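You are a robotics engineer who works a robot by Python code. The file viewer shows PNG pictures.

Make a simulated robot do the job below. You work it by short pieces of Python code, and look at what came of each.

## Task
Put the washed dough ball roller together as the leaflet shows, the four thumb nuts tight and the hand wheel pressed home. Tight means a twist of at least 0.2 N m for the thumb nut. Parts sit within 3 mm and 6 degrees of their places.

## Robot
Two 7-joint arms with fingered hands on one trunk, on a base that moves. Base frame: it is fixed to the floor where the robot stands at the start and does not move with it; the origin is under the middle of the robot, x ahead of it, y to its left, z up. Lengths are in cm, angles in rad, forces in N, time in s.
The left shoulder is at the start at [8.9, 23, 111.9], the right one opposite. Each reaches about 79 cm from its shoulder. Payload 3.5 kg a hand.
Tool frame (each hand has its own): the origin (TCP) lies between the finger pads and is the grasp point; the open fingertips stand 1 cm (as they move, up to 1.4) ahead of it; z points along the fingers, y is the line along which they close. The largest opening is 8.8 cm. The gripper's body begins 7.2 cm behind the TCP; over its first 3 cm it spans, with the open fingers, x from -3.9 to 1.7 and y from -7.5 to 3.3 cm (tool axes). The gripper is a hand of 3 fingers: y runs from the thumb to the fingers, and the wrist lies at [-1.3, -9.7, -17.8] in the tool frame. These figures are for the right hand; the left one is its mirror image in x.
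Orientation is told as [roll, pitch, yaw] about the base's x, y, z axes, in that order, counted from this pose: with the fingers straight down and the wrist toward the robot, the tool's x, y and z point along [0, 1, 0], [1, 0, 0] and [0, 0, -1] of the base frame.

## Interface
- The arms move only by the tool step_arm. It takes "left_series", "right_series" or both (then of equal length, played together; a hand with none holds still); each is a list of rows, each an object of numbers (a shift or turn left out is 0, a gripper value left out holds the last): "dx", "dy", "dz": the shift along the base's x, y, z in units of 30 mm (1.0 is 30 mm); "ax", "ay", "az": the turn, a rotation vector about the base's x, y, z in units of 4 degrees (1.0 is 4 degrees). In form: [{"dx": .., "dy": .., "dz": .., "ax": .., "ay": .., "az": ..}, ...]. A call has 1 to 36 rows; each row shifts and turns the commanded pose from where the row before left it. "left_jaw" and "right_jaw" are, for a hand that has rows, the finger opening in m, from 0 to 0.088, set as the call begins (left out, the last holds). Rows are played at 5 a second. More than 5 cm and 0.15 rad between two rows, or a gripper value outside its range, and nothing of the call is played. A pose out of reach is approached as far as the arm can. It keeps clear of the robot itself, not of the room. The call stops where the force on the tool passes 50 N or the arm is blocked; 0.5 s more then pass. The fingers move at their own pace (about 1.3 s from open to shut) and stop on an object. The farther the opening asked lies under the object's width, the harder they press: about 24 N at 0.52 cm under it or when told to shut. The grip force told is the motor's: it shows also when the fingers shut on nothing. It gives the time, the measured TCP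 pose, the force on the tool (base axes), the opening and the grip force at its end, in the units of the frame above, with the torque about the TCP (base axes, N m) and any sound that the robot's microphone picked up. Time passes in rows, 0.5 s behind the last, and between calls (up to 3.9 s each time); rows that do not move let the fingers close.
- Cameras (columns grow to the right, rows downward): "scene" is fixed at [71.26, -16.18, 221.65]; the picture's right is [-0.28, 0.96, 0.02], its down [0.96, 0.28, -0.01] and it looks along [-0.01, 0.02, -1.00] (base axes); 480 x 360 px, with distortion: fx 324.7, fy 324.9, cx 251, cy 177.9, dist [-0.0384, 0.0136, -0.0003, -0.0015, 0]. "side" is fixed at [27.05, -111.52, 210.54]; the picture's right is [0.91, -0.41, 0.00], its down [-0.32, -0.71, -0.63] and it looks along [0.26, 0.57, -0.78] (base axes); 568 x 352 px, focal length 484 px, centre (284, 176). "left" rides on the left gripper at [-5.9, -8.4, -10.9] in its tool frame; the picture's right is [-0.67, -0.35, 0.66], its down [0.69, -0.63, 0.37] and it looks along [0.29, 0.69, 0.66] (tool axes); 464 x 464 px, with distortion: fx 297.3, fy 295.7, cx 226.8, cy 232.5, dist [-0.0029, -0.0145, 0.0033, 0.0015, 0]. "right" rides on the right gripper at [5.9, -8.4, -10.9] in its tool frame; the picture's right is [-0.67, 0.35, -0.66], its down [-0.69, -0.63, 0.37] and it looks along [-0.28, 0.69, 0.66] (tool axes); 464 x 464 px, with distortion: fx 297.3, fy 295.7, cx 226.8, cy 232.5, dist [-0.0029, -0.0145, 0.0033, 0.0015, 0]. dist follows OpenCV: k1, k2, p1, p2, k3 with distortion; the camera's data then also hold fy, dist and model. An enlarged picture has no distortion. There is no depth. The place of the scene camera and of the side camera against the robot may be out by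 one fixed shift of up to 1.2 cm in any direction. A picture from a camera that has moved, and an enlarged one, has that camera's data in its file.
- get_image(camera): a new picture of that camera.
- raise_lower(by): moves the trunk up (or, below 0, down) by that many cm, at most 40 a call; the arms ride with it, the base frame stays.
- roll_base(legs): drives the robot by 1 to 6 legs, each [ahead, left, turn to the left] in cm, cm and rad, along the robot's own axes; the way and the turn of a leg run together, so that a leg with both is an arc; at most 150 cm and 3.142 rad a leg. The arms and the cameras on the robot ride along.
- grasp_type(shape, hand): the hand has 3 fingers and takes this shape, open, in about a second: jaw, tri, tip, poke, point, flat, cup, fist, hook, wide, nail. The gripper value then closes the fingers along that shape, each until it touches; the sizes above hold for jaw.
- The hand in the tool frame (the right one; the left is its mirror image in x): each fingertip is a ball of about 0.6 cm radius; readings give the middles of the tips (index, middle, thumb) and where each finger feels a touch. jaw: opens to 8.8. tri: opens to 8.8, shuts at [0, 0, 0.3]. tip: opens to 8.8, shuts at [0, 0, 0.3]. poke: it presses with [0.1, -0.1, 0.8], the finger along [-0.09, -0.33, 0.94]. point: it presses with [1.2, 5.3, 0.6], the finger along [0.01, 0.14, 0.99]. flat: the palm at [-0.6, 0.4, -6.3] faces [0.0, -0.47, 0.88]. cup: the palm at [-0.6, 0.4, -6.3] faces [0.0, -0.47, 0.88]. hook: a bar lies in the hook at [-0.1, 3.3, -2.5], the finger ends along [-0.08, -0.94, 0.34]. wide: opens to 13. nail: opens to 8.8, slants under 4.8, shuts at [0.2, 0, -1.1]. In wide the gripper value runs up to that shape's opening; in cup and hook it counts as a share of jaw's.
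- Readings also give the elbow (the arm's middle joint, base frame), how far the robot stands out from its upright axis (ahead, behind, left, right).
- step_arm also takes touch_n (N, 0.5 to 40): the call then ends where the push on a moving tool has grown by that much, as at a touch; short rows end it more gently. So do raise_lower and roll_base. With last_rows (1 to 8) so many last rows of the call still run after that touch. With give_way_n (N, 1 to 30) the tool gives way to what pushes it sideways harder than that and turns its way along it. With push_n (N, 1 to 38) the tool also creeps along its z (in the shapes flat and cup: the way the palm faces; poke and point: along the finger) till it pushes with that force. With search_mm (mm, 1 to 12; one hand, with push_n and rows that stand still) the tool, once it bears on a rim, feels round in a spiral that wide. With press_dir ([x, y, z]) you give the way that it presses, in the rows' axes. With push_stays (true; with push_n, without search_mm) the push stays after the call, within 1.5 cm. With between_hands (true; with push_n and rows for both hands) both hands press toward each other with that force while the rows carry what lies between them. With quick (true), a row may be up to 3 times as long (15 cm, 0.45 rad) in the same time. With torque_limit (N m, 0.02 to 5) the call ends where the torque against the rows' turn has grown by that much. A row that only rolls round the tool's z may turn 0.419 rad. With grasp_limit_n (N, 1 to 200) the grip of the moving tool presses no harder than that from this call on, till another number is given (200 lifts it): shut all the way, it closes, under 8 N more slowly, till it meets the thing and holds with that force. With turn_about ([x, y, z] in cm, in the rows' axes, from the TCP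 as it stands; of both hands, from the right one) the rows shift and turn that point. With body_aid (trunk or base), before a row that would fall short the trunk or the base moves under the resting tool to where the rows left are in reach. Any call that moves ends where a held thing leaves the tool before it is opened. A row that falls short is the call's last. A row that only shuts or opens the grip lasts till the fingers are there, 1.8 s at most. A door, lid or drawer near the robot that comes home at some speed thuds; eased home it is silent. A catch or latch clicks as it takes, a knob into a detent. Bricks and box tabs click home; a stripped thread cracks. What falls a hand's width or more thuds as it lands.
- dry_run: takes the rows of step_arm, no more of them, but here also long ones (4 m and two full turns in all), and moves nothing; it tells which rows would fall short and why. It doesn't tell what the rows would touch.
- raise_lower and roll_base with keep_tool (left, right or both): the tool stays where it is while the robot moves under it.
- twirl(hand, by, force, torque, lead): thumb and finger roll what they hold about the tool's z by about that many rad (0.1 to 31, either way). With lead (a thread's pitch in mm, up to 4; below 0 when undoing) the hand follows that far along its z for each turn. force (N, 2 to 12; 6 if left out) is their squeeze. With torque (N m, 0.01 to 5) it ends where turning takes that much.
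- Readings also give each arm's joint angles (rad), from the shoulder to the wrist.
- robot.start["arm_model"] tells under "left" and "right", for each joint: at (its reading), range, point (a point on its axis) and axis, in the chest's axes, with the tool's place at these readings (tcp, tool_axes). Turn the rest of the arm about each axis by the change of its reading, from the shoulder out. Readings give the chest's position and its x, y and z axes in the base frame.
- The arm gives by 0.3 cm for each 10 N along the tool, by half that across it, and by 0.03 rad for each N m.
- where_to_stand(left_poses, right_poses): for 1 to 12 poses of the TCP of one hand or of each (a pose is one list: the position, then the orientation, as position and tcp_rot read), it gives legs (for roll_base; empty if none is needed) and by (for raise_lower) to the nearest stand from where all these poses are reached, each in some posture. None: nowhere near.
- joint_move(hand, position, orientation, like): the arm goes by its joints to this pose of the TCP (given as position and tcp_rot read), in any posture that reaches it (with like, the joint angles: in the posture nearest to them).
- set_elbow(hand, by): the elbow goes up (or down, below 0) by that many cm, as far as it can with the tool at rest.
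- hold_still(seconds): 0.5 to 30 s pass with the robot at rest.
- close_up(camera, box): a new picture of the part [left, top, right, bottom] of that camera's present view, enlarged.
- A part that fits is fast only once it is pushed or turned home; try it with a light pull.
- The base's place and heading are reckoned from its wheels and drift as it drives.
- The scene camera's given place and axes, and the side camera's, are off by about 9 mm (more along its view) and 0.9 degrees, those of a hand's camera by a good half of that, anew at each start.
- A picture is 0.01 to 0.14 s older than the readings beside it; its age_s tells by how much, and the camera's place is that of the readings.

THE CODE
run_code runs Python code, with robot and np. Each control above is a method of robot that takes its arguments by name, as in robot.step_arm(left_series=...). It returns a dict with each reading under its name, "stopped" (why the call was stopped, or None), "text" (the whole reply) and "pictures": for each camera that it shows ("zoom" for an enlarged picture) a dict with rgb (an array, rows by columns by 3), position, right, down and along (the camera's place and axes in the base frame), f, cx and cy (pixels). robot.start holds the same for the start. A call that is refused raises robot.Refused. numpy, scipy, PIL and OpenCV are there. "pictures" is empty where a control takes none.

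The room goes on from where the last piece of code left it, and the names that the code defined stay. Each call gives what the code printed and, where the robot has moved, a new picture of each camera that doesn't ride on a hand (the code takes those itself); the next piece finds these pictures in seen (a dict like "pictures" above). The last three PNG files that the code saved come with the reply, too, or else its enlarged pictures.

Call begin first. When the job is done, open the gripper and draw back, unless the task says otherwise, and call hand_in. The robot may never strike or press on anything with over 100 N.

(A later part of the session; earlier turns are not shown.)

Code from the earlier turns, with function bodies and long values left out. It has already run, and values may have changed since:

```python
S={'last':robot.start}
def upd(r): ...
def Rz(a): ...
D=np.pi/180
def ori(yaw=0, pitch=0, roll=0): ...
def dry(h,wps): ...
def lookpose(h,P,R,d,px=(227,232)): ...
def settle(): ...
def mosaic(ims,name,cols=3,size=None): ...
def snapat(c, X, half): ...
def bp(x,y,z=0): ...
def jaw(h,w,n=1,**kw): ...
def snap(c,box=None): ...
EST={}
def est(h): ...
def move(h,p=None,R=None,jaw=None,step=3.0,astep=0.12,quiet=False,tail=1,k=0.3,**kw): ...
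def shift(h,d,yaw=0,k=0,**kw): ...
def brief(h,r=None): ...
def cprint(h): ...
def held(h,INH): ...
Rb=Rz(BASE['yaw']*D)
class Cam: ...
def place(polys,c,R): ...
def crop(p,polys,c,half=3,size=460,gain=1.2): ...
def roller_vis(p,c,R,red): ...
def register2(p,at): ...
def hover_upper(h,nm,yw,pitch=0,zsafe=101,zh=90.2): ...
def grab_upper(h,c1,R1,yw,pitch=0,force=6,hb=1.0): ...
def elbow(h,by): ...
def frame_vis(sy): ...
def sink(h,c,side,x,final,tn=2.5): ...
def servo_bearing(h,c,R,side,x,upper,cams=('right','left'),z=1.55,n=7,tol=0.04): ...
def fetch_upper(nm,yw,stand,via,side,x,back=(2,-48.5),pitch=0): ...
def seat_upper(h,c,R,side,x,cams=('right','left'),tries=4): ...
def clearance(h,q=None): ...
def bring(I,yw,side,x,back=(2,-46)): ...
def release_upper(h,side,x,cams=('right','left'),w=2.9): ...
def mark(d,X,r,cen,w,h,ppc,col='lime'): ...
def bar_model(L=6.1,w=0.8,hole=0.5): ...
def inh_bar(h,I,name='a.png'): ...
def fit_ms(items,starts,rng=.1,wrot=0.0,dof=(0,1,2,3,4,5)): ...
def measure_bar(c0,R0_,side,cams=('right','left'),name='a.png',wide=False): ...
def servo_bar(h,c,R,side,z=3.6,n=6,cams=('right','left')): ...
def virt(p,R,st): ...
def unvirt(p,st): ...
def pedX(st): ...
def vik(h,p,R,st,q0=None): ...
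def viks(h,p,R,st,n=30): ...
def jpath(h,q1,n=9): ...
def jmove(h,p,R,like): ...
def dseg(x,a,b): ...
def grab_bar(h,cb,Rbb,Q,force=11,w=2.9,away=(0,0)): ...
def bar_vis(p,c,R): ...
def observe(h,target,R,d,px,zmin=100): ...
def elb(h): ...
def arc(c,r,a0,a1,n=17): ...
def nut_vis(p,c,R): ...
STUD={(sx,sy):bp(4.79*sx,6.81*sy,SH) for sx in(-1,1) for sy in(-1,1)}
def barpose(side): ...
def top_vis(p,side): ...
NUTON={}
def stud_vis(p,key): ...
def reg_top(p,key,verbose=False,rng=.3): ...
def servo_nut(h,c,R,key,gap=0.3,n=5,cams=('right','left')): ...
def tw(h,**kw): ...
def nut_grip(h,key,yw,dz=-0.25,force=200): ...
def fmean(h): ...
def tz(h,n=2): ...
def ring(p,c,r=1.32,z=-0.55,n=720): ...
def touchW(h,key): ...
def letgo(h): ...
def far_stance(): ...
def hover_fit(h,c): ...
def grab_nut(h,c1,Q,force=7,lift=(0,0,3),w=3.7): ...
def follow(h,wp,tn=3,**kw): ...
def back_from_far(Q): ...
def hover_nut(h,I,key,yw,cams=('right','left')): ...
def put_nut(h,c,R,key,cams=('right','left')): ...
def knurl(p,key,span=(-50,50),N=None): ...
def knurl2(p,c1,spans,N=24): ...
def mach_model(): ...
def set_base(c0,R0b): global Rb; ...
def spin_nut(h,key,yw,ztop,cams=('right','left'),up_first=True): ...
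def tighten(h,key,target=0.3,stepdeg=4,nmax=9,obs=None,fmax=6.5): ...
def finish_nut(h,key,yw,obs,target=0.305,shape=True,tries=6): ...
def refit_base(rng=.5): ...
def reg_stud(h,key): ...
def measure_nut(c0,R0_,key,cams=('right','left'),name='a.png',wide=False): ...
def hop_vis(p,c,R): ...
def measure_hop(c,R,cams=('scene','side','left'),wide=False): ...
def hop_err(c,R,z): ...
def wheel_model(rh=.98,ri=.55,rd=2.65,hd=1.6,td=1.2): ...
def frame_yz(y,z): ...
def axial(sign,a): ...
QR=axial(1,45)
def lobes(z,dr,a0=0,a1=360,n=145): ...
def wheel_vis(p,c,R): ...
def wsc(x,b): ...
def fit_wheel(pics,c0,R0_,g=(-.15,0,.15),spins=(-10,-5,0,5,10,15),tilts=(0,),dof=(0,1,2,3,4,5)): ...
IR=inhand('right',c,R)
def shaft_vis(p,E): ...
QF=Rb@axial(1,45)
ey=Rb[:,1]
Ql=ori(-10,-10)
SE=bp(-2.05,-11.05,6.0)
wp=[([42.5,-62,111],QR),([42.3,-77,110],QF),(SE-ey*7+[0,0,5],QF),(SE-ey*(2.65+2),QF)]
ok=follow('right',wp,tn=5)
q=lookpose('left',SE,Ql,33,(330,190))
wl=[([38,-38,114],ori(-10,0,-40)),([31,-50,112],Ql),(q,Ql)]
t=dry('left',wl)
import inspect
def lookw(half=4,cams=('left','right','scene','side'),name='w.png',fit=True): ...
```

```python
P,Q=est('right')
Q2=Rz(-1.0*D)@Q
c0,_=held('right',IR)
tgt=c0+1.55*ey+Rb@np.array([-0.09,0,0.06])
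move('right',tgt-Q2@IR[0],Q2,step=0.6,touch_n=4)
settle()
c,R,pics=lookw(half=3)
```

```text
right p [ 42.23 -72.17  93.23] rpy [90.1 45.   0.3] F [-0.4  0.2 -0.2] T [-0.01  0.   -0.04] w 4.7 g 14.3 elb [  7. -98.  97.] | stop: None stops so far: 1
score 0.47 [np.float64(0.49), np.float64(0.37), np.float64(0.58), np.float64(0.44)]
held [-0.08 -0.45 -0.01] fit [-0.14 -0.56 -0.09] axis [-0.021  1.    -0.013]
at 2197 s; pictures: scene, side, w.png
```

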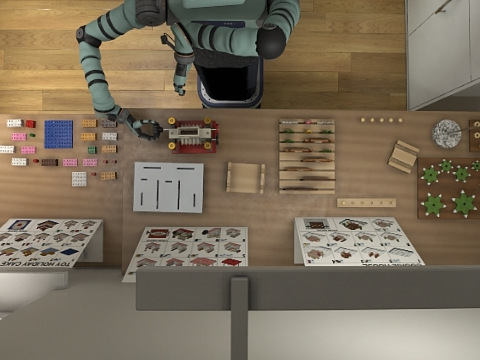

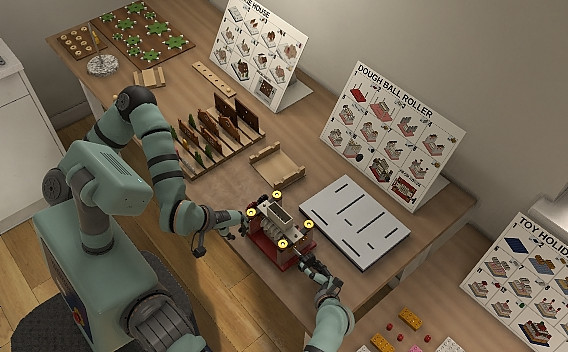

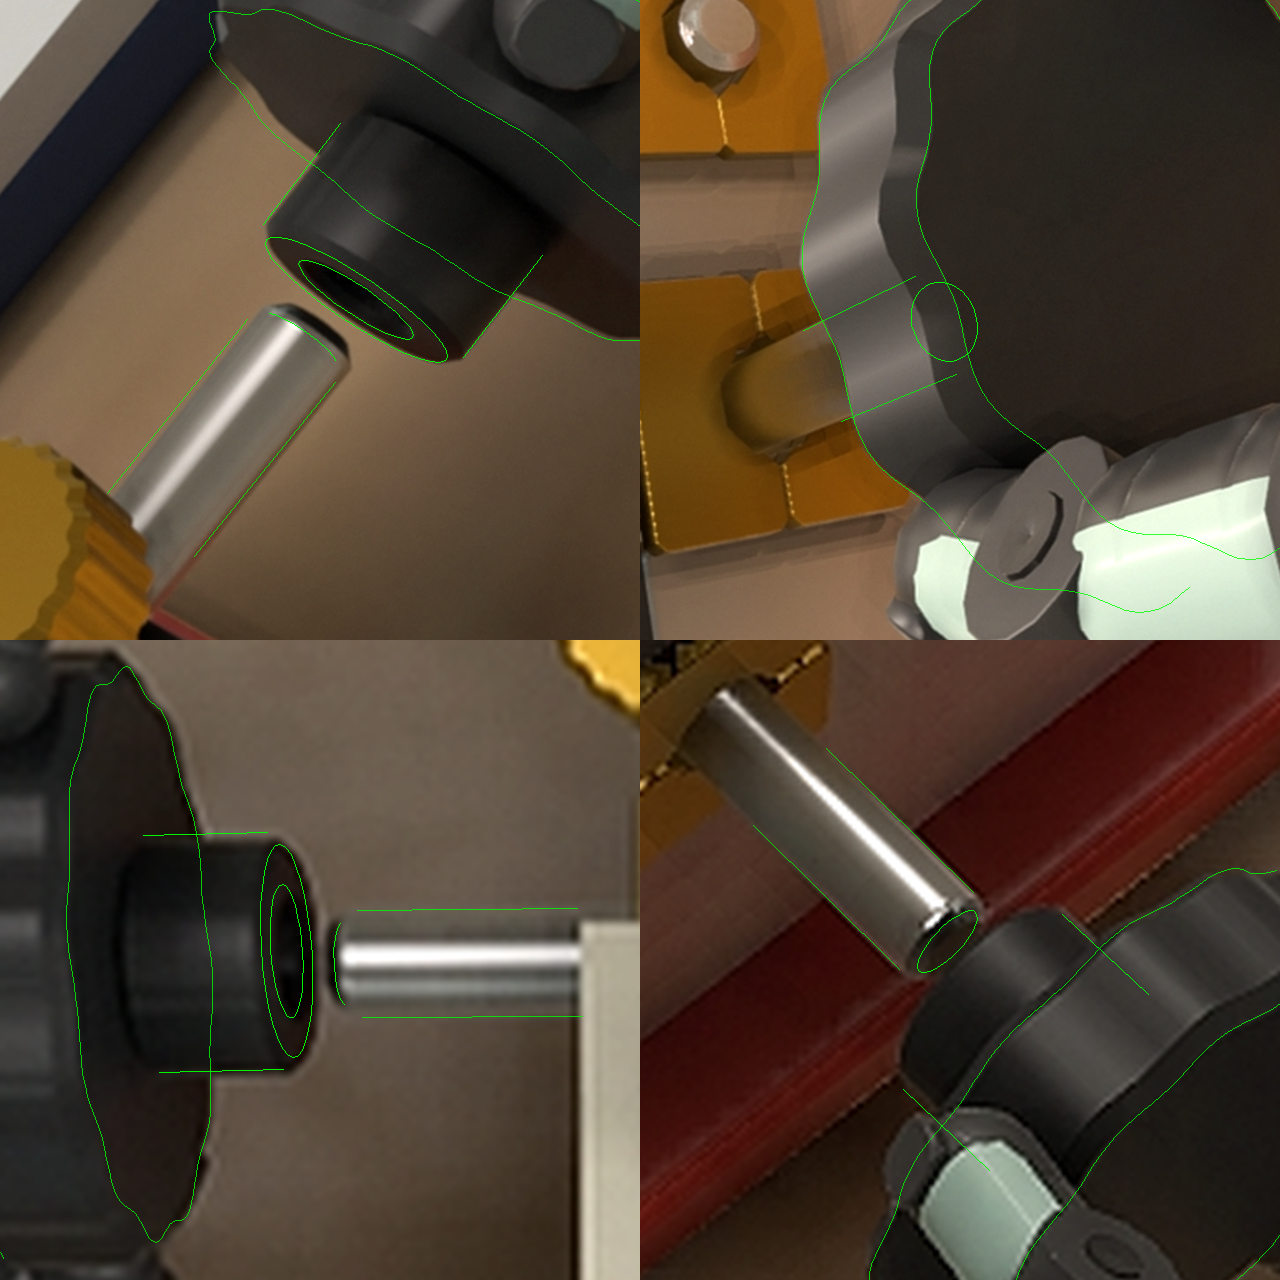

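```python
shift('right',Rb@np.array([0.11,0.1,0.07]),step=0.3)
settle()
print(np.round(Rb.T@(held('right',IR)[0]-SE),2))
r=shift('right',1.4*ey,step=0.12,touch_n=5)
print(r['text'][:900])
settle()
c,R,pics=lookw(half=3,fit=False)
```

```text
right p [ 42.29 -72.09  93.38] rpy [90.1 45.   0.3] F [ 0.1 -0.  -0.1] T [-0.03  0.02  0.  ] w 4.67 g 14.2 elb [  7. -98.  97.] | stop: None stops so far: 1
[ 0.03 -0.35  0.06]
right p [ 42.4  -70.54  93.47] rpy [90.1 45.   0.3] F [-0.9 -0.2 -0.1] T [0.01 0.02 0.02] w 4.66 g 14.3 elb [  7. -97.  97.] | stop: None stops so far: 1
time_s: 2201.5
left_position: [44.09, -50.76, 105.93]
left_tcp_rot: [0.0, -0.171, 0.077]
left_ft_force: [-0.2, 0.4, -0.5]
left_ft_torque: [-0.03, 0.01, -0.03]
left_gripper_width: 1.24
left_gripper_force: 0.1
left_shape: tri
left_fingertips: [[-0.72, 1.21, 0.27], [0.7, 1.25, 0.26], [-0.05, -1.25, 0.31]]
left_joint angles: [2.555, 0.426, -1.497, 2.002, 1.936, -1.665, 2.517]
left_elbow: [31.46, -23.73, 132.83]
right_position: [59.73, -58.31, 93.47]
right_tcp_rot: [1.572, 0.785, 0.261]
right_ft_force: [-0.8, -0.4, -0.1]
right_ft_torque: [0.01, 0.02, 0.02]
right_gripper_width: 4.66
right_gripper_force: 14.3
right_shape: tri
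right_fingertips: [[0.7, 3.1, 0.32], [-0.64, 3.07, 0.3], [0.01, -3.13, 0.2]]
right_touch: [[0.58, 2.74, 0.27], [-0.63, 2.7, 0.24], [0.03, -2.59, 0.26]]
right_joint angles: [0.276, 1.162, -0.056, 1.911, 2.269, -1.018, 1.59]
right_elbow: [32.72, -93.26, 96.8]
right joints al
held [0.03 1.05 0.06] fit [0.03 1.05 0.06] axis [-0.001  1.    -0.012]
at 2202 s; pictures: scene, side, w.png
```

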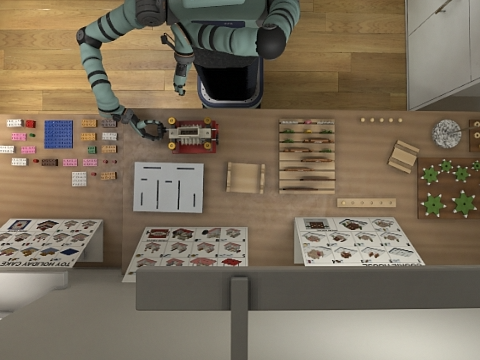

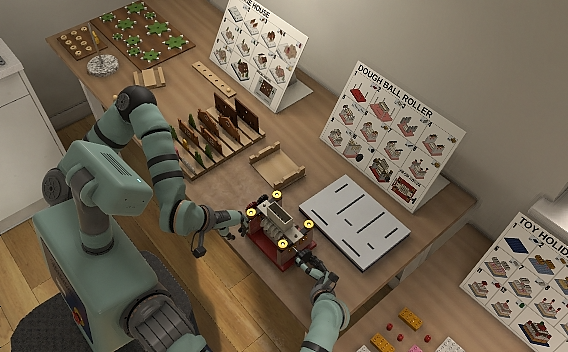

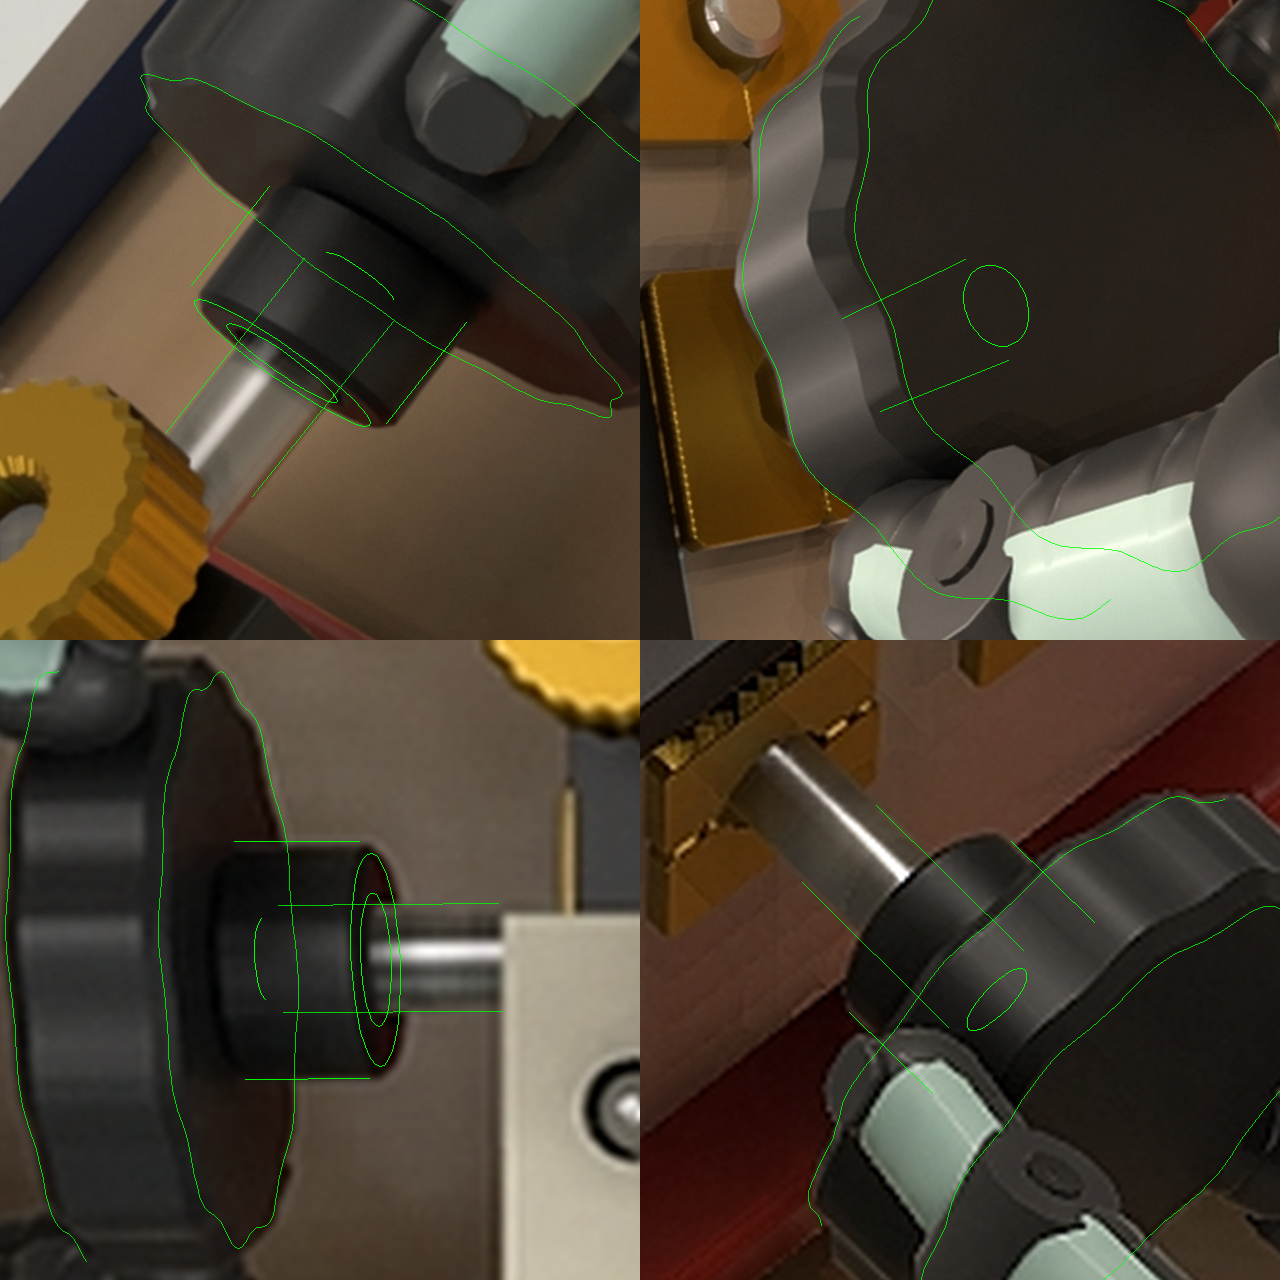

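```python
r=shift('right',Rb@np.array([-0.04,1.5,-0.03]),step=0.1,touch_n=5)
print(r['stopped'], r.get('sound'), [l for l in r['text'].split('\n') if 'sound' in l.lower() or 'click' in l.lower()])
settle(); brief('right')
c,R,pics=lookw(half=3,fit=True)
```

```text
right p [ 42.32 -70.35  93.46] rpy [90.2 45.1  0.1] F [-0.2 -2.7 -0.2] T [0.06 0.03 0.05] w 4.67 g 14.0 elb [  8. -98.  97.] | stop: stopped in row 8 (right hand): the force on the tool changed by as much as was asked heard: snap stops so far: 1
stopped in row 8 (right hand): the force on the tool changed by as much as was asked; the commanded pose now lies on the row's line, as far along as the tool got None []
right p [ 42.31 -70.34  93.46] rpy [90.2 45.1  0.1] F [-1.1 -2.6  0.3] T [ 0.08 -0.02  0.03] w 4.68 g 14.3 elb [  8. -98.  97.] | stop: None stops so far: 1
score 0.48 [np.float64(0.48), np.float64(0.44), np.float64(0.54), np.float64(0.48)]
held [-0.03  1.34  0.15] fit [0.04 1.22 0.07] axis [-0.022  1.    -0.004]
at 2205 s; pictures: scene, side, w.png
```

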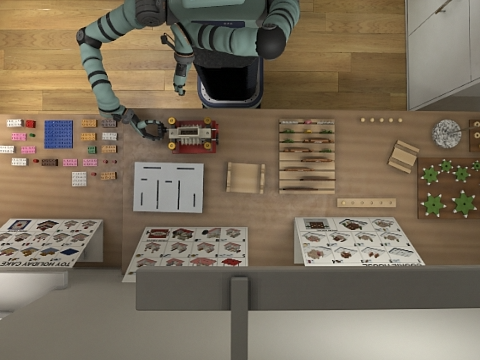

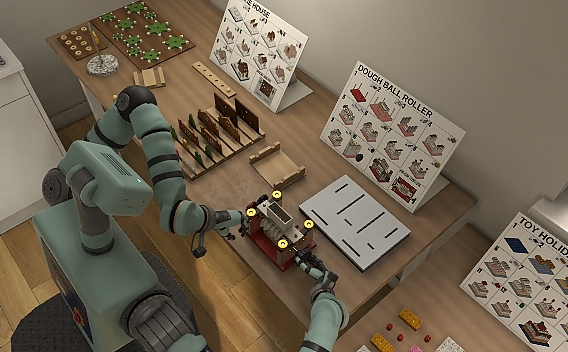

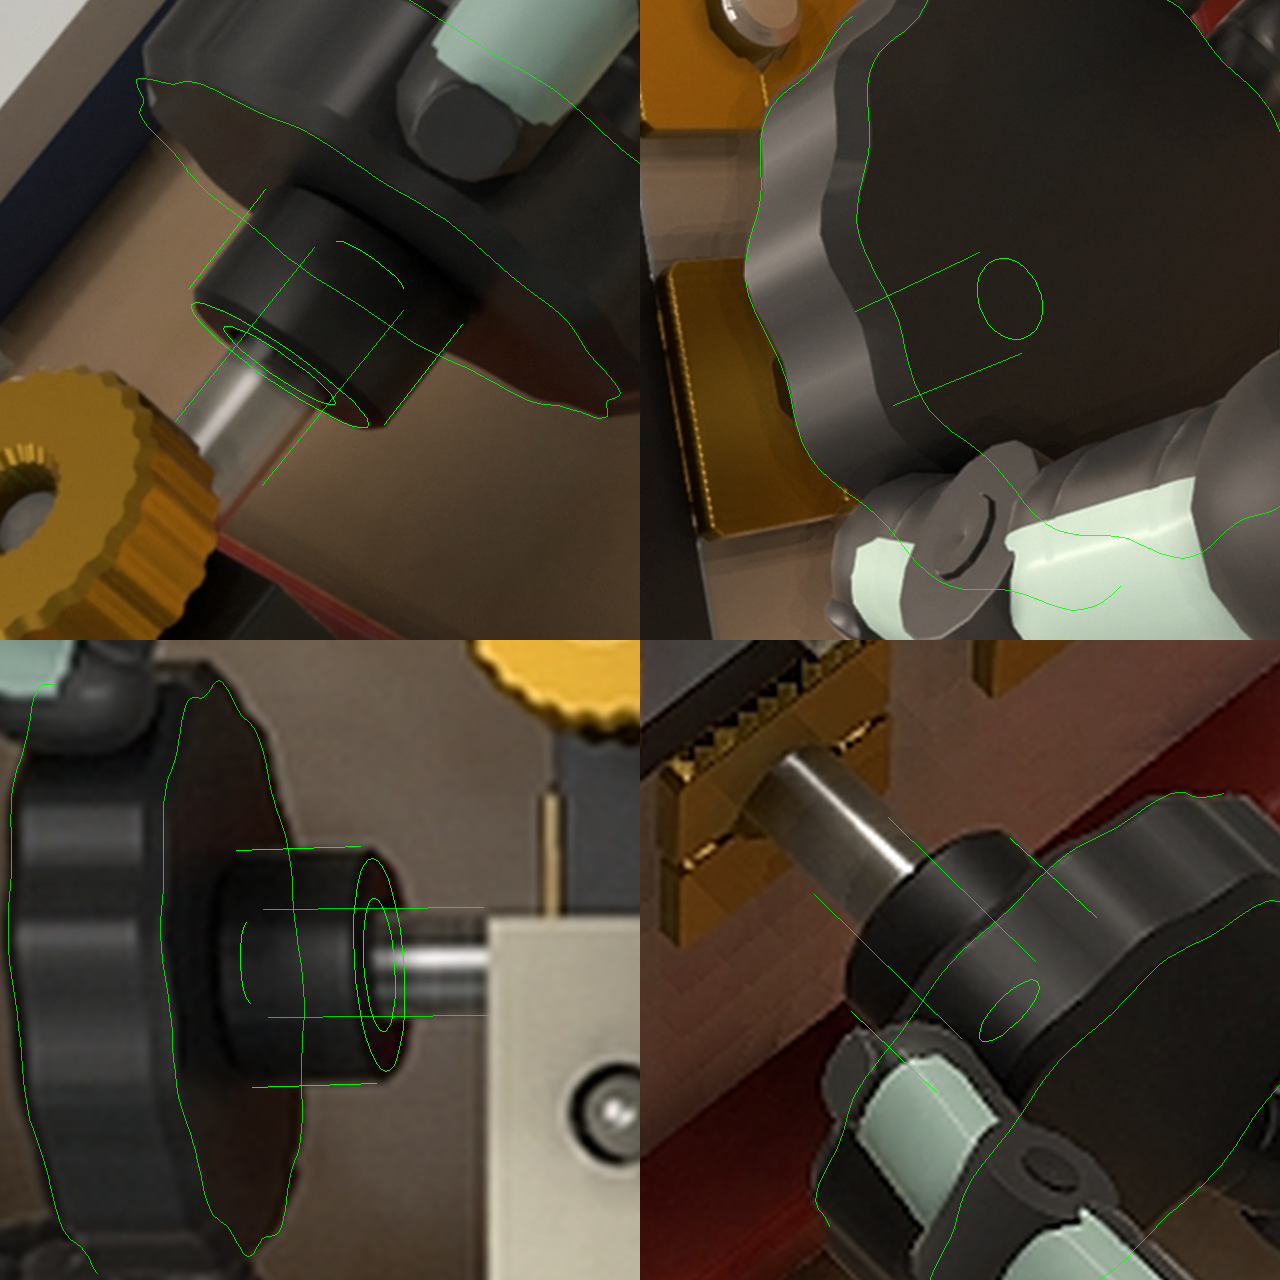

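```python
from PIL import Image
a=snap('side',[325,115,445,215])
Image.fromarray(a['rgb']).resize((1440,int(1440*a['rgb'].shape[0]/a['rgb'].shape[1])),Image.LANCZOS).save('leaf.png')
def yy(): 
    return round(float((Rb.T@(held('right',IR)[0]-SE))[1]),2)
print('before',yy())
r=upd(robot.step_arm(right_series=[{'dx':0}]*12,push_n=8)); EST.pop('right',None)
brief('right'); print(r['text'][900:]); print(yy())
```

```text
before 1.34
right p [ 42.4  -70.26  93.45] rpy [90.3 45.1  0.1] F [-1.5 -7.2  0.1] T [ 0.05 -0.01  0.08] w 4.68 g 14.2 elb [  8. -98.  97.] | stop: None stops so far: 1
29, 2.248, -0.995, 1.606]
right_elbow: [32.97, -93.34, 96.98]
right joints allow a turn about the tool's z of: [1.047, -1.92]
trunk travel left (down, up): [-17.6, 27.9]
robot x, y, heading: [6.31, -47.26, 0.261]
stands out: [52.9, 24.7, 29.3, 58.9]
chest position: [10.09, -46.74, 109.51]
chest axes: [[0.9453, 0.2528, -0.2061], [-0.2576, 0.9663, 0.0036], [0.2001, 0.0496, 0.9785]]
stops so far: 1
1.42
at 2207 s; pictures: scene, side, leaf.png
```

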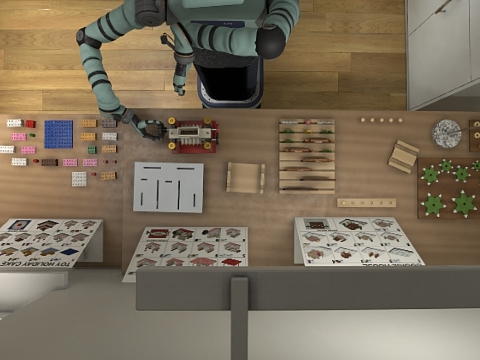

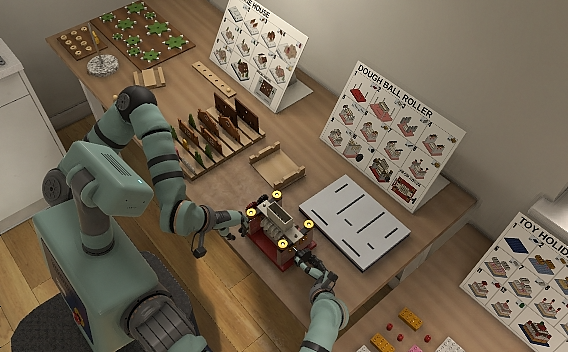

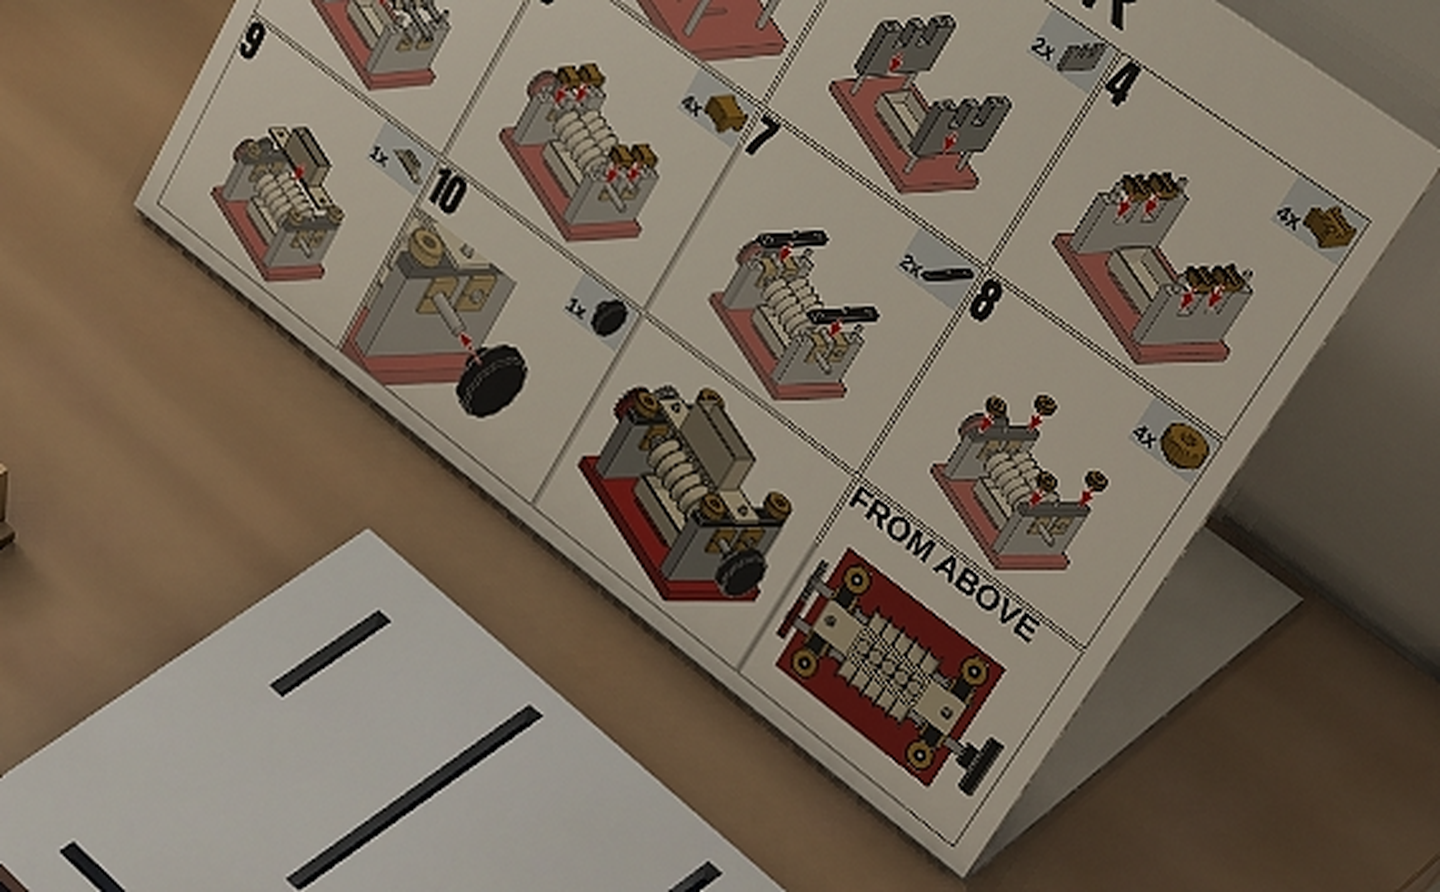

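```python
a=snap('side',[384,170,414,188.6+0.0]) 
a=snap('side',[370,155,465,214])
rgb=a['rgb']; print(rgb.shape)
Image.fromarray(rgb).resize((rgb.shape[1]*3,rgb.shape[0]*3),Image.BICUBIC).save('leaf.png')
print(STUD, NUTON)
LEAFZ=a
```

```text
(352, 568, 3)
{(-1, -1): array([ 39.543, -64.838,  97.11 ]), (-1, 1): array([ 39.329, -51.219,  97.11 ]), (1, -1): array([ 49.122, -64.687,  97.11 ]), (1, 1): array([ 48.908, -51.069,  97.11 ])} {(1, -1): array([ 49.122, -64.687,  97.41 ]), (-1, -1): array([ 39.543, -64.838,  97.41 ]), (1, 1): array([ 48.908, -51.069,  97.41 ]), (-1, 1): array([ 39.329, -51.219,  97.41 ])}
at 2207 s; pictures: leaf.png
```

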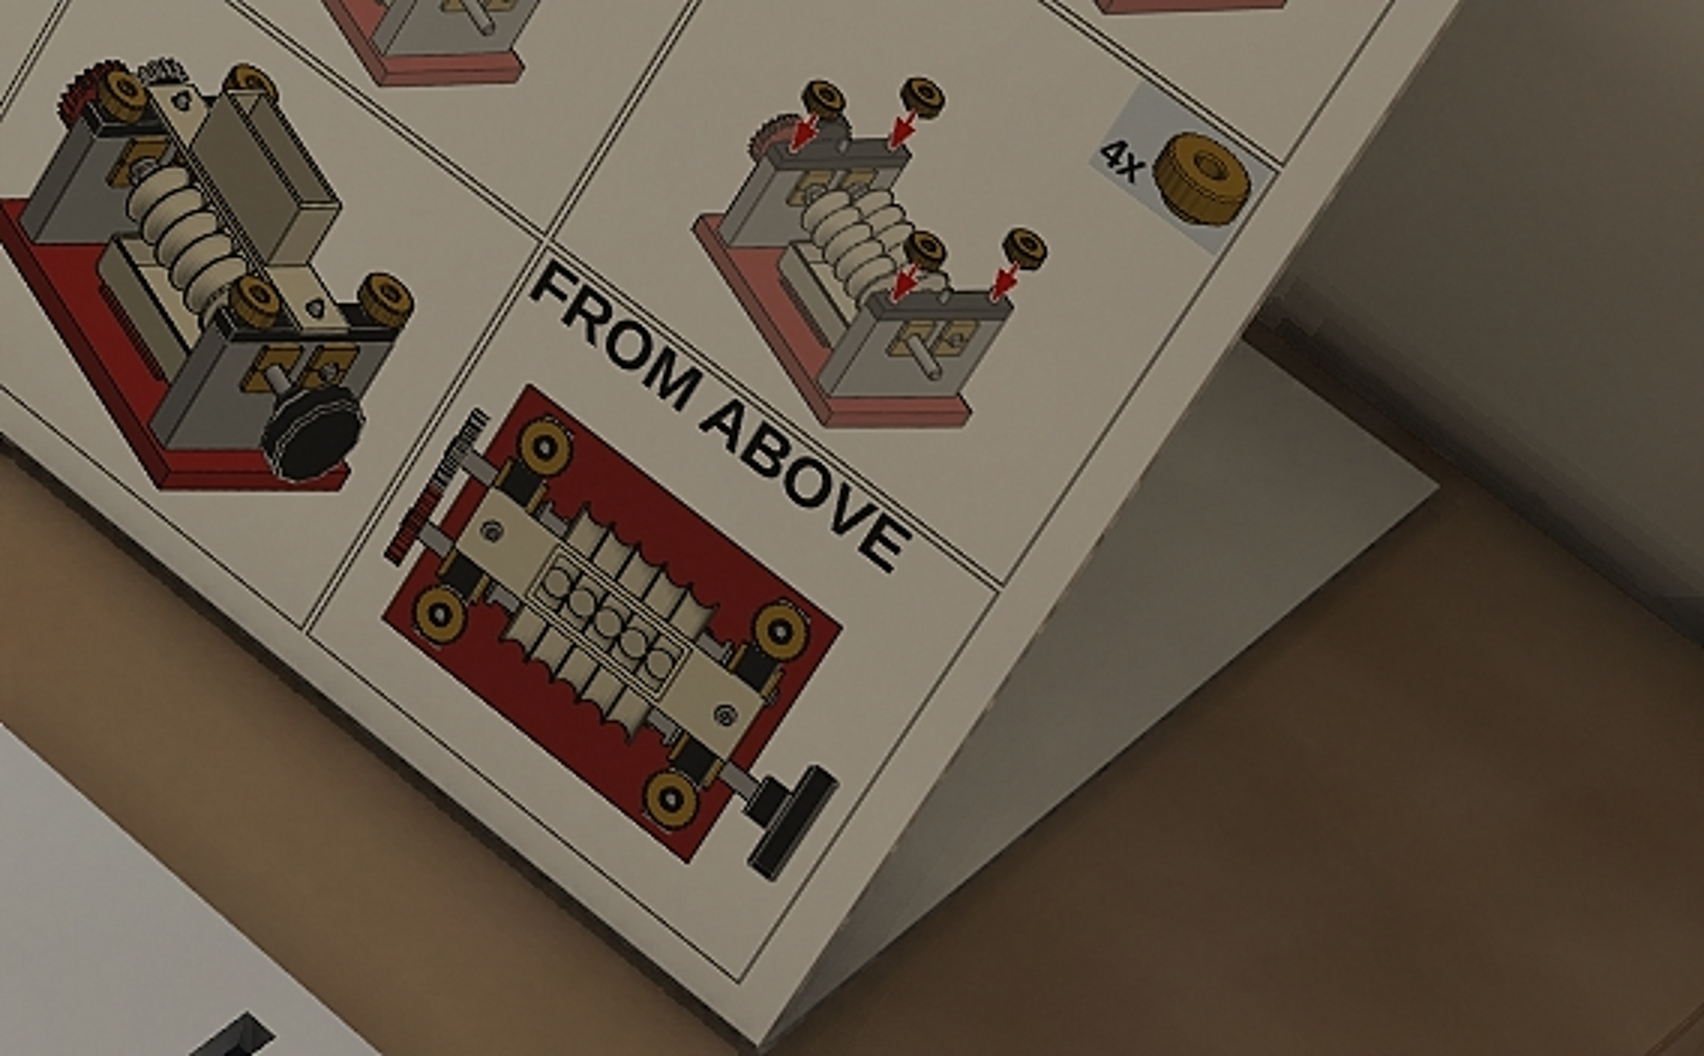

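```python
import cv2
from PIL import ImageDraw
I=np.array(Image.open('leaf.png'))
src=np.float32([[545,447],[780,631],[671,799],[439,614]])
# machine coords (x,y): gear end is +y, near side is -x
mc=[(4.79,6.81),(4.79,-6.81),(-4.79,-6.81),(-4.79,6.81)]
S=55
def px(x,y): return ((12-y)*S,(8-x)*S)
H=cv2.getPerspectiveTransform(src,np.float32([px(*m) for m in mc]))
J=Image.fromarray(np.clip(cv2.warpPerspective(I,H,(27*S,16*S),flags=cv2.INTER_CUBIC)*1.6,0,255).astype(np.uint8))
d=ImageDraw.Draw(J)
for y in np.arange(-14,-6.9,1):
    u,_=px(0,y); d.line([(u,px(-3.6,0)[1]),(u,px(-7.5,0)[1])],fill=(0,255,0)); d.text((u+2,px(-7.5,0)[1]),str(int(y)),fill=(0,0,255))
for y in (-9.83,-11.19,-12.7):
    u,_=px(0,y); d.line([(u,px(3,0)[1]),(u,px(-2,0)[1])],fill=(255,0,255))
J.save('leaf2.png')
```

```text
at 2207 s; pictures: leaf2.png
```

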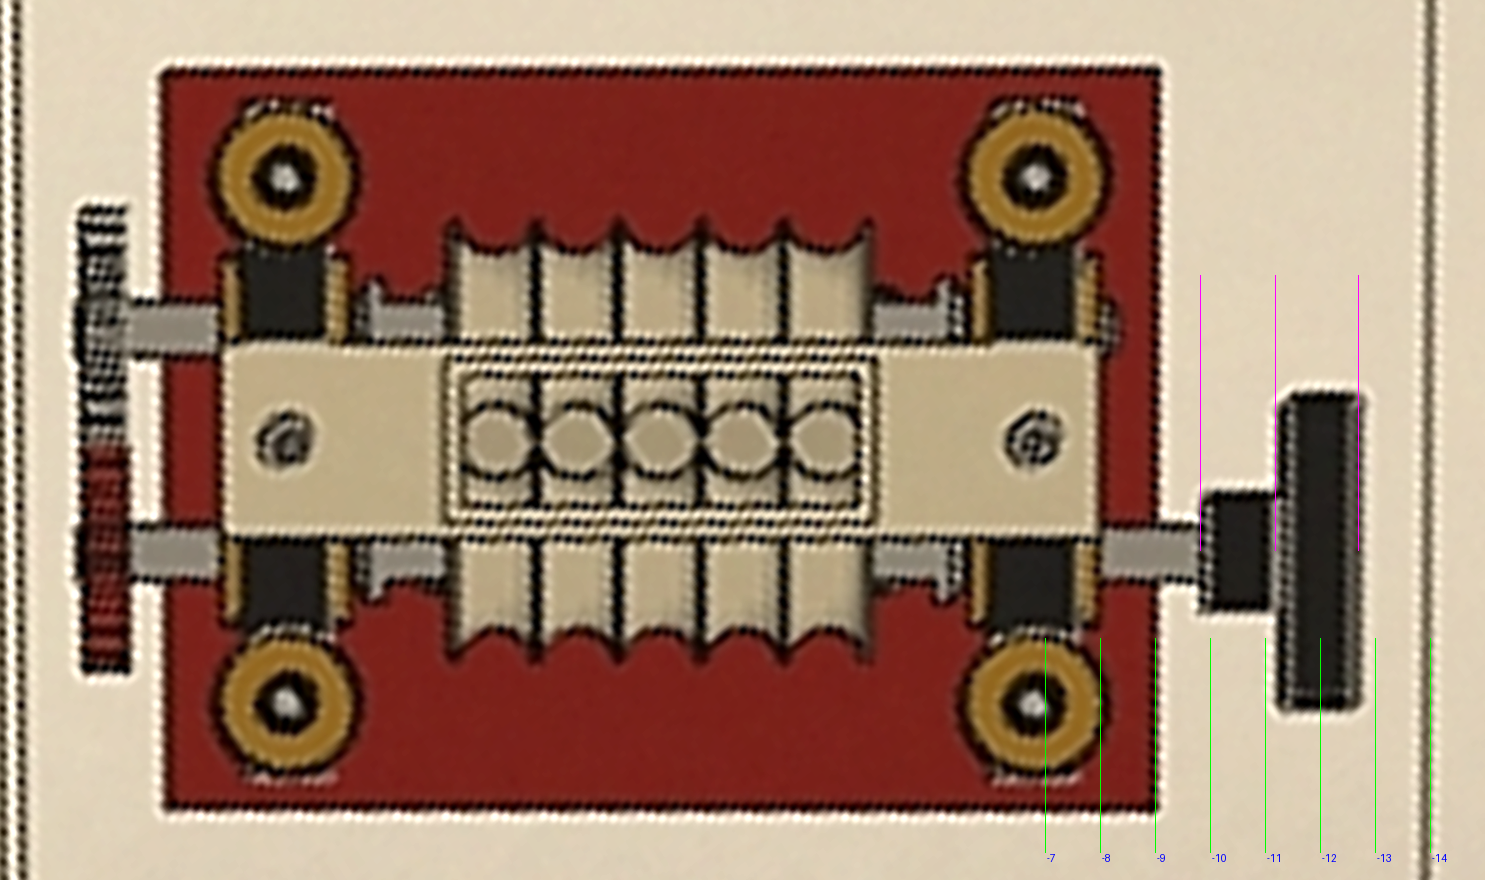

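```python
print(yy(), fmean('right'))
for i in range(7):
    shift('right',-0.1*ey,step=0.1,quiet=True,tail=2)
    F=fmean('right'); print(i,yy(),np.round(F,1))
    if F[1]>3.0: break
brief('right')
c,R,pics=lookw(half=3,fit=True)
```

```text
Traceback (most recent call last):
  File "code219", line 5, in yy
    return round(float((Rb.T@(held('right',IR)[0]-SE))[1]),2)
                              ~~~~^^^^^^^^^^^^
  File "code40", line 5, in held
    P,R=est(h); return P+R@INH[0],R@INH[1]
        ~~~^^^
  File "code31", line 5, in est
    p,R=pose(h)
        ~~~~^^^
  File "code8", line 12, in pose
    r=r or S['last']; return np.array(r[h+'_position'],float),rpy2R(r[h+'_tcp_rot'])
           ~^^^^^^^^
TypeError: 'int' object is not subscriptable
at 2207 s; pictures: none, as the robot has not moved
```

```python
import types,dis,re,gc
G=globals()
def gl(code):
    s=set(i.argval for i in dis.get_instructions(code) if i.opname=='LOAD_GLOBAL')
    for k in code.co_consts:
        if isinstance(k,types.CodeType): s|=gl(k)
    return s
use={}
for n,f in list(G.items()):
    fs=[f] if isinstance(f,types.FunctionType) else ([m for m in vars(f).values() if isinstance(m,types.FunctionType)] if isinstance(f,type) else [])
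    for ff in fs:
        if ff.__globals__ is G:
            for v in gl(ff.__code__)&{'S','I','H','J','d','px','a','src','mc','u','y','rgb','F','P','Q','c','R','r','G','f'}: use.setdefault(v,[]).append(n)
print(use)
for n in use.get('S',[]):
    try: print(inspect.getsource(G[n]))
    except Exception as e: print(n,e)
```

```text
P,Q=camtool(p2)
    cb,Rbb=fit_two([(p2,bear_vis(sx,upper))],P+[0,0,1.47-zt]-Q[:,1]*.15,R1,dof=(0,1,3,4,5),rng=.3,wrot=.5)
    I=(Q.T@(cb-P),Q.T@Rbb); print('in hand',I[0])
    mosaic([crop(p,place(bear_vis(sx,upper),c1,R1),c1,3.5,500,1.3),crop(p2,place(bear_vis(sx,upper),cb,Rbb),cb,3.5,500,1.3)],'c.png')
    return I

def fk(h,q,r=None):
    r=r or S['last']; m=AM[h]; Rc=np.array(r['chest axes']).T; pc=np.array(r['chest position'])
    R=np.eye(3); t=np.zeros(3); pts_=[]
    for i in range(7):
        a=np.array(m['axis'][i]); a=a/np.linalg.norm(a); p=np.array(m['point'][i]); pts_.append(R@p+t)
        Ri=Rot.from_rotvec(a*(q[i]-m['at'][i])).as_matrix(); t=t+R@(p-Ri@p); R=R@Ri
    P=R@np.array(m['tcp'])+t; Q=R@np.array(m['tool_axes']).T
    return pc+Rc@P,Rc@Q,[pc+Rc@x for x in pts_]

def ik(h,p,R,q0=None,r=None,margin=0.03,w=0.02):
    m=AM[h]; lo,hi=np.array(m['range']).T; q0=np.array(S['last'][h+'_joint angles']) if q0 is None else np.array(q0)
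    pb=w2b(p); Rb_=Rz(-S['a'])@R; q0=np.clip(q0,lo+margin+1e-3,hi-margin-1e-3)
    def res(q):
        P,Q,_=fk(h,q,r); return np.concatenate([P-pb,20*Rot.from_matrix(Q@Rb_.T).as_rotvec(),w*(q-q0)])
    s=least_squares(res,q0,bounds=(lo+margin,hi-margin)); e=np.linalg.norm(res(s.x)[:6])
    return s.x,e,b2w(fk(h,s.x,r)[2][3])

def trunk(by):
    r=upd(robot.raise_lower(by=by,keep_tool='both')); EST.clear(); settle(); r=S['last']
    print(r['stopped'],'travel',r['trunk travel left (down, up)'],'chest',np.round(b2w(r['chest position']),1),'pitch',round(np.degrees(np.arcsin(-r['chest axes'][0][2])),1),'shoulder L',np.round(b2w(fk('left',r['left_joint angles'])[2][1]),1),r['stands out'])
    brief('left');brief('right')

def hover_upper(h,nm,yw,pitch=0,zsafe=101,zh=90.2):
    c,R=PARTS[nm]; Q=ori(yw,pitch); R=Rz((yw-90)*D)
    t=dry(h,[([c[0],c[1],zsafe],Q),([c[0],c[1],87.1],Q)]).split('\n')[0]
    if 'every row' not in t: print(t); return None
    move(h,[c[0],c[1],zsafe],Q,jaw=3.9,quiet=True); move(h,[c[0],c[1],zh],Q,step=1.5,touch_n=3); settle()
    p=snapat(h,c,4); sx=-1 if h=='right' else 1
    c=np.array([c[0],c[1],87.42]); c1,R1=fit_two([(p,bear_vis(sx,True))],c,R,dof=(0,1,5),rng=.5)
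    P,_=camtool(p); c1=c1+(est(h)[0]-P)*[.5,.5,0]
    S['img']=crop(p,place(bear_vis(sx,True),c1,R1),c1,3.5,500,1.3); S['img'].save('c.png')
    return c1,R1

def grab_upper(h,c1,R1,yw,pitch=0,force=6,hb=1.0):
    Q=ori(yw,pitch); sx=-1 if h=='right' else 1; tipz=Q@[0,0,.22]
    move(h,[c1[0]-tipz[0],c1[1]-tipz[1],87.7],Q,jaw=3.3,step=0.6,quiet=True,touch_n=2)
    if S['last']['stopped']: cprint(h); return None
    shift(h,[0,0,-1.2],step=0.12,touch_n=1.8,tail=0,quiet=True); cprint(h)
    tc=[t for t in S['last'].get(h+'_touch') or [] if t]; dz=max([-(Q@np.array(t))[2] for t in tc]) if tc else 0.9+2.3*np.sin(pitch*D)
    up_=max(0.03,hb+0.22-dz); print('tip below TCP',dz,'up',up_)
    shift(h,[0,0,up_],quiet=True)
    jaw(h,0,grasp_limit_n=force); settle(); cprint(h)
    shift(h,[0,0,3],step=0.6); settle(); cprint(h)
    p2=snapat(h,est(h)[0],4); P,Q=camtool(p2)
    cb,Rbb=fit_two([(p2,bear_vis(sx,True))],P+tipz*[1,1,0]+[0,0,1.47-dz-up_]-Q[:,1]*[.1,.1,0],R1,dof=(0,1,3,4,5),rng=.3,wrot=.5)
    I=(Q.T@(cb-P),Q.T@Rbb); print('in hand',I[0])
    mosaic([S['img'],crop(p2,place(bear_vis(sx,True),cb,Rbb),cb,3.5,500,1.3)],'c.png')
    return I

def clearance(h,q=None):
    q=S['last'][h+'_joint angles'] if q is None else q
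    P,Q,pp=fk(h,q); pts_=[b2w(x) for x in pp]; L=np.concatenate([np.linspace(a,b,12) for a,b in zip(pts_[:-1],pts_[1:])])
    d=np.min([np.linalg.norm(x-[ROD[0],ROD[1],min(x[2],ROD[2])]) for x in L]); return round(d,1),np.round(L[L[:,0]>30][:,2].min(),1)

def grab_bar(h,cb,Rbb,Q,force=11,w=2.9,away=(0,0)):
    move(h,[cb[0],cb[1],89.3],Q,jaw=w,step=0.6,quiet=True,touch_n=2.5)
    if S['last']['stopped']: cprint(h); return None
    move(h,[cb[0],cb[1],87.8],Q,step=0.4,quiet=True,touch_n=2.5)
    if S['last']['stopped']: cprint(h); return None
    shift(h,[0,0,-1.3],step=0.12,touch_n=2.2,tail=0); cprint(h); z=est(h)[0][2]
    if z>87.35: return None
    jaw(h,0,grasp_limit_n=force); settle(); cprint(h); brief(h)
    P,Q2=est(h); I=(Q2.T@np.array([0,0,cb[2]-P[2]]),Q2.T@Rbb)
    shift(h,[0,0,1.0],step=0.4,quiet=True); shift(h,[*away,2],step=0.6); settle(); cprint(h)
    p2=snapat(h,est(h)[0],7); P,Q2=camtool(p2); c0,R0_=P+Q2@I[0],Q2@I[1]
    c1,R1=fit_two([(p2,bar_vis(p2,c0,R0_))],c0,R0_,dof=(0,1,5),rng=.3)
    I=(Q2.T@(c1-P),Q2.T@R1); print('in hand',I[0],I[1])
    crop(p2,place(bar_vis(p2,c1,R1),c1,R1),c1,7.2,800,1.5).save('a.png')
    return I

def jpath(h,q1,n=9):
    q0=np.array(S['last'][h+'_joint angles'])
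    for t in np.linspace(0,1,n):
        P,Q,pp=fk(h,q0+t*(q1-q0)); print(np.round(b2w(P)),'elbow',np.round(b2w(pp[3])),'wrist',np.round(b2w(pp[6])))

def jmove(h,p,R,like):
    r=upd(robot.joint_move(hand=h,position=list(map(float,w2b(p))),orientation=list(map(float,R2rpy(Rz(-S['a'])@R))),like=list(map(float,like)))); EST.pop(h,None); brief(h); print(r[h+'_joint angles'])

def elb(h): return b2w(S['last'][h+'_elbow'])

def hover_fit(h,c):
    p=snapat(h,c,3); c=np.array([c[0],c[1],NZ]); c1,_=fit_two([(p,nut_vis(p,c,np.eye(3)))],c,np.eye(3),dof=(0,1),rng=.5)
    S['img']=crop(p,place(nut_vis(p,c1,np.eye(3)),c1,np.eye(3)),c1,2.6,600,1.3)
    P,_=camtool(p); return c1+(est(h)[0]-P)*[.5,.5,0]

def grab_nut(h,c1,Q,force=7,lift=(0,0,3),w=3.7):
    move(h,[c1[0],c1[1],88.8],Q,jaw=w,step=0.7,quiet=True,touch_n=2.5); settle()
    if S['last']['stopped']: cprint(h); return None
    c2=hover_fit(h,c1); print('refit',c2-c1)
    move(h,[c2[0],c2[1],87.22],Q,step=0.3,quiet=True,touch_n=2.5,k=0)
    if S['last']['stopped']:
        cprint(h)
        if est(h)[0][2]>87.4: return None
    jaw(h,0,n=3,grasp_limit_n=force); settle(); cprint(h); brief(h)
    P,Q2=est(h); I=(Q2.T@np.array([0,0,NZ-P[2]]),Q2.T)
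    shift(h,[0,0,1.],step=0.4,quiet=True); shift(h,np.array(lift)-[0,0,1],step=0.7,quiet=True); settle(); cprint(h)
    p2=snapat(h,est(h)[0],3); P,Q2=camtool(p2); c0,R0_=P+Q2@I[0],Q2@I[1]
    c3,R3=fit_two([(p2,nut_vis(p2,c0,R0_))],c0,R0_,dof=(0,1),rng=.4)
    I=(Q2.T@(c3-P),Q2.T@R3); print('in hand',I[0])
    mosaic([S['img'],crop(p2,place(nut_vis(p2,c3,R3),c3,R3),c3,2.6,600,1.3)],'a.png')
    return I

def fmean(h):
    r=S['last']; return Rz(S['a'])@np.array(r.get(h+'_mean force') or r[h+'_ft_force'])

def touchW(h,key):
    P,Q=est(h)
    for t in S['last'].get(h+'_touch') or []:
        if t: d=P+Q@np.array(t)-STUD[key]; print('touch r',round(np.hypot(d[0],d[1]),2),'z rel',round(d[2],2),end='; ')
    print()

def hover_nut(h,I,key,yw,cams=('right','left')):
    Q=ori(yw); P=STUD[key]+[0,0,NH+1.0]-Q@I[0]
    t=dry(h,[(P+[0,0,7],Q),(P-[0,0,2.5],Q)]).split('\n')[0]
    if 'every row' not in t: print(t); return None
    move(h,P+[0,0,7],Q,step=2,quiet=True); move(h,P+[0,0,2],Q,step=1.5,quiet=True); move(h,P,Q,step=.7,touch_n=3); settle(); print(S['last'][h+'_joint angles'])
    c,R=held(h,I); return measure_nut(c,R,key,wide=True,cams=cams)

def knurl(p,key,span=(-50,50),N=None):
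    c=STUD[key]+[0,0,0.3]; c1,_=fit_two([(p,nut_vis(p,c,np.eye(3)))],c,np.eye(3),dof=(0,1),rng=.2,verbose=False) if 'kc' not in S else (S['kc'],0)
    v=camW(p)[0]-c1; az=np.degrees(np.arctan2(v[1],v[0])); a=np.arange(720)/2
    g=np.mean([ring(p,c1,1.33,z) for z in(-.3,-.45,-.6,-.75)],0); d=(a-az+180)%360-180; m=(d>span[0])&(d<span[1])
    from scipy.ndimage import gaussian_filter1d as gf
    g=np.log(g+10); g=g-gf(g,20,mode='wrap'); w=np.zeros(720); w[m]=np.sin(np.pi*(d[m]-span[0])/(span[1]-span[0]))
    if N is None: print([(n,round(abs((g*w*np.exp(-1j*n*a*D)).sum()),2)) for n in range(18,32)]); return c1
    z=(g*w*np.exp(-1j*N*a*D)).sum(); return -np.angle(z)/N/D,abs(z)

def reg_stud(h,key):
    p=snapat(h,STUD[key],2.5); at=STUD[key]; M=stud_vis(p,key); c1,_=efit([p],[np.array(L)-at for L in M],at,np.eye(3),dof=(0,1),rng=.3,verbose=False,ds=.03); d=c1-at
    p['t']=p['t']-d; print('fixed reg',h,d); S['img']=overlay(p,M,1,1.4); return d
at 2207 s; pictures: none, as the robot has not moved
```

```python
print({k:v for k,v in use.items() if k!='S'})
keys={}
for n in use['S']:
    try:
        for k in re.findall(r"S\['(\w+)'\]",inspect.getsource(globals()[n])): keys.setdefault(k,set()).add(n)
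    except Exception as e: print(n,e)
print({k:(v if len(v)<8 else len(v)) for k,v in keys.items()})
print(EST)
print({k:v for k,v in LEAFZ.items() if k!='rgb'})
print([ (o.keys()) for o in gc.get_objects() if isinstance(o,dict) and 'last' in o and 'a' in o][:3])
```

```text
{}
{'last': 21, 'a': 15, 't': {'w2b', 'store', '_snap0', 'reloc', 'b2w'}, 'img': {'grab_upper', 'reg_stud', 'hover_upper', 'grab_nut', 'hover_fit'}, 'kc': {'knurl'}}
{'left': (array([ 44.151, -50.742, 105.894]), array([[-0.08 ,  0.982,  0.172],
       [ 0.997,  0.079,  0.014],
       [ 0.   ,  0.173, -0.985]]))}
{'position': array([  27.06, -111.51,  210.54]), 'right': array([ 0.912, -0.411,  0.   ]), 'down': array([-0.32 , -0.71 , -0.627]), 'along': array([ 0.258,  0.572, -0.779]), 'f': 2884.9, 'cx': -512.5, 'cy': 125.3, 'age_s': 0.102, 'cam': 'side', 'a': np.float64(-0.2565666758766853), 't': array([-0.574,  1.016,  0.   ])}
[dict_keys(['last', 'a', 't', 'img', 'kc'])]
at 2207 s; pictures: none, as the robot has not moved
```

```python
old=[o for o in gc.get_objects() if isinstance(o,dict) and set(o.keys())=={'last','a','t','img','kc'} and isinstance(o.get('a'),(float,np.floating))]
print(len(old))
S=old[0] if old else {'a':LEAFZ['a'],'t':LEAFZ['t'].copy()}
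print(S['a'],S['t'])
assert abs(S['a']-LEAFZ['a'])<1e-9 and np.allclose(S['t'],LEAFZ['t'])
settle(); brief('right')
print(yy(), fmean('right'))
for i in range(8):
    shift('right',-0.1*ey,step=0.1,quiet=True,tail=2)
    F=fmean('right'); print(i,yy(),np.round(F,1),[l for l in S['last']['text'].split('\n') if 'heard' in l])
    if F[1]>3.0: break
brief('right')
c,R,pics=lookw(half=3,fit=True)
```

```text
0
-0.2565666758766853 [-0.574  1.016  0.   ]
right p [ 42.4  -70.26  93.45] rpy [90.3 45.1  0.1] F [-1.4 -7.5 -0. ] T [ 0.07 -0.01  0.07] w 4.68 g 14.8 elb [  8. -98.  97.] | stop: None stops so far: 1
1.42 [-1.389 -7.462 -0.01 ]
0 1.32 [-1.3 -5.8 -0.2] []
1 1.22 [-1.6 -3.9 -0.1] []
2 1.12 [-0.8 -3.1 -0.3] []
3 1.02 [-1.9 -1.6  0.2] []
4 1.39 [-3.1  1.1  0.1] []
5 1.29 [-1.2  1.  -0.2] []
6 1.19 [-0.9  1.4  0. ] []
7 1.09 [-0.8  3.3  0.1] []
right p [ 42.27 -70.62  93.45] rpy [90.2 45.2  0.1] F [-0.8  3.3  0.1] T [ 0.   -0.02  0.05] w 4.71 g 13.8 elb [  7. -98.  97.] | stop: None stops so far: 1
score 0.47 [np.float64(0.43), np.float64(0.45), np.float64(0.52), np.float64(0.5)]
held [0.1  1.09 0.2 ] fit [-0.    0.98  0.13] axis [-0.017  1.    -0.004]
at 2214 s; pictures: scene, side, w.png
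```

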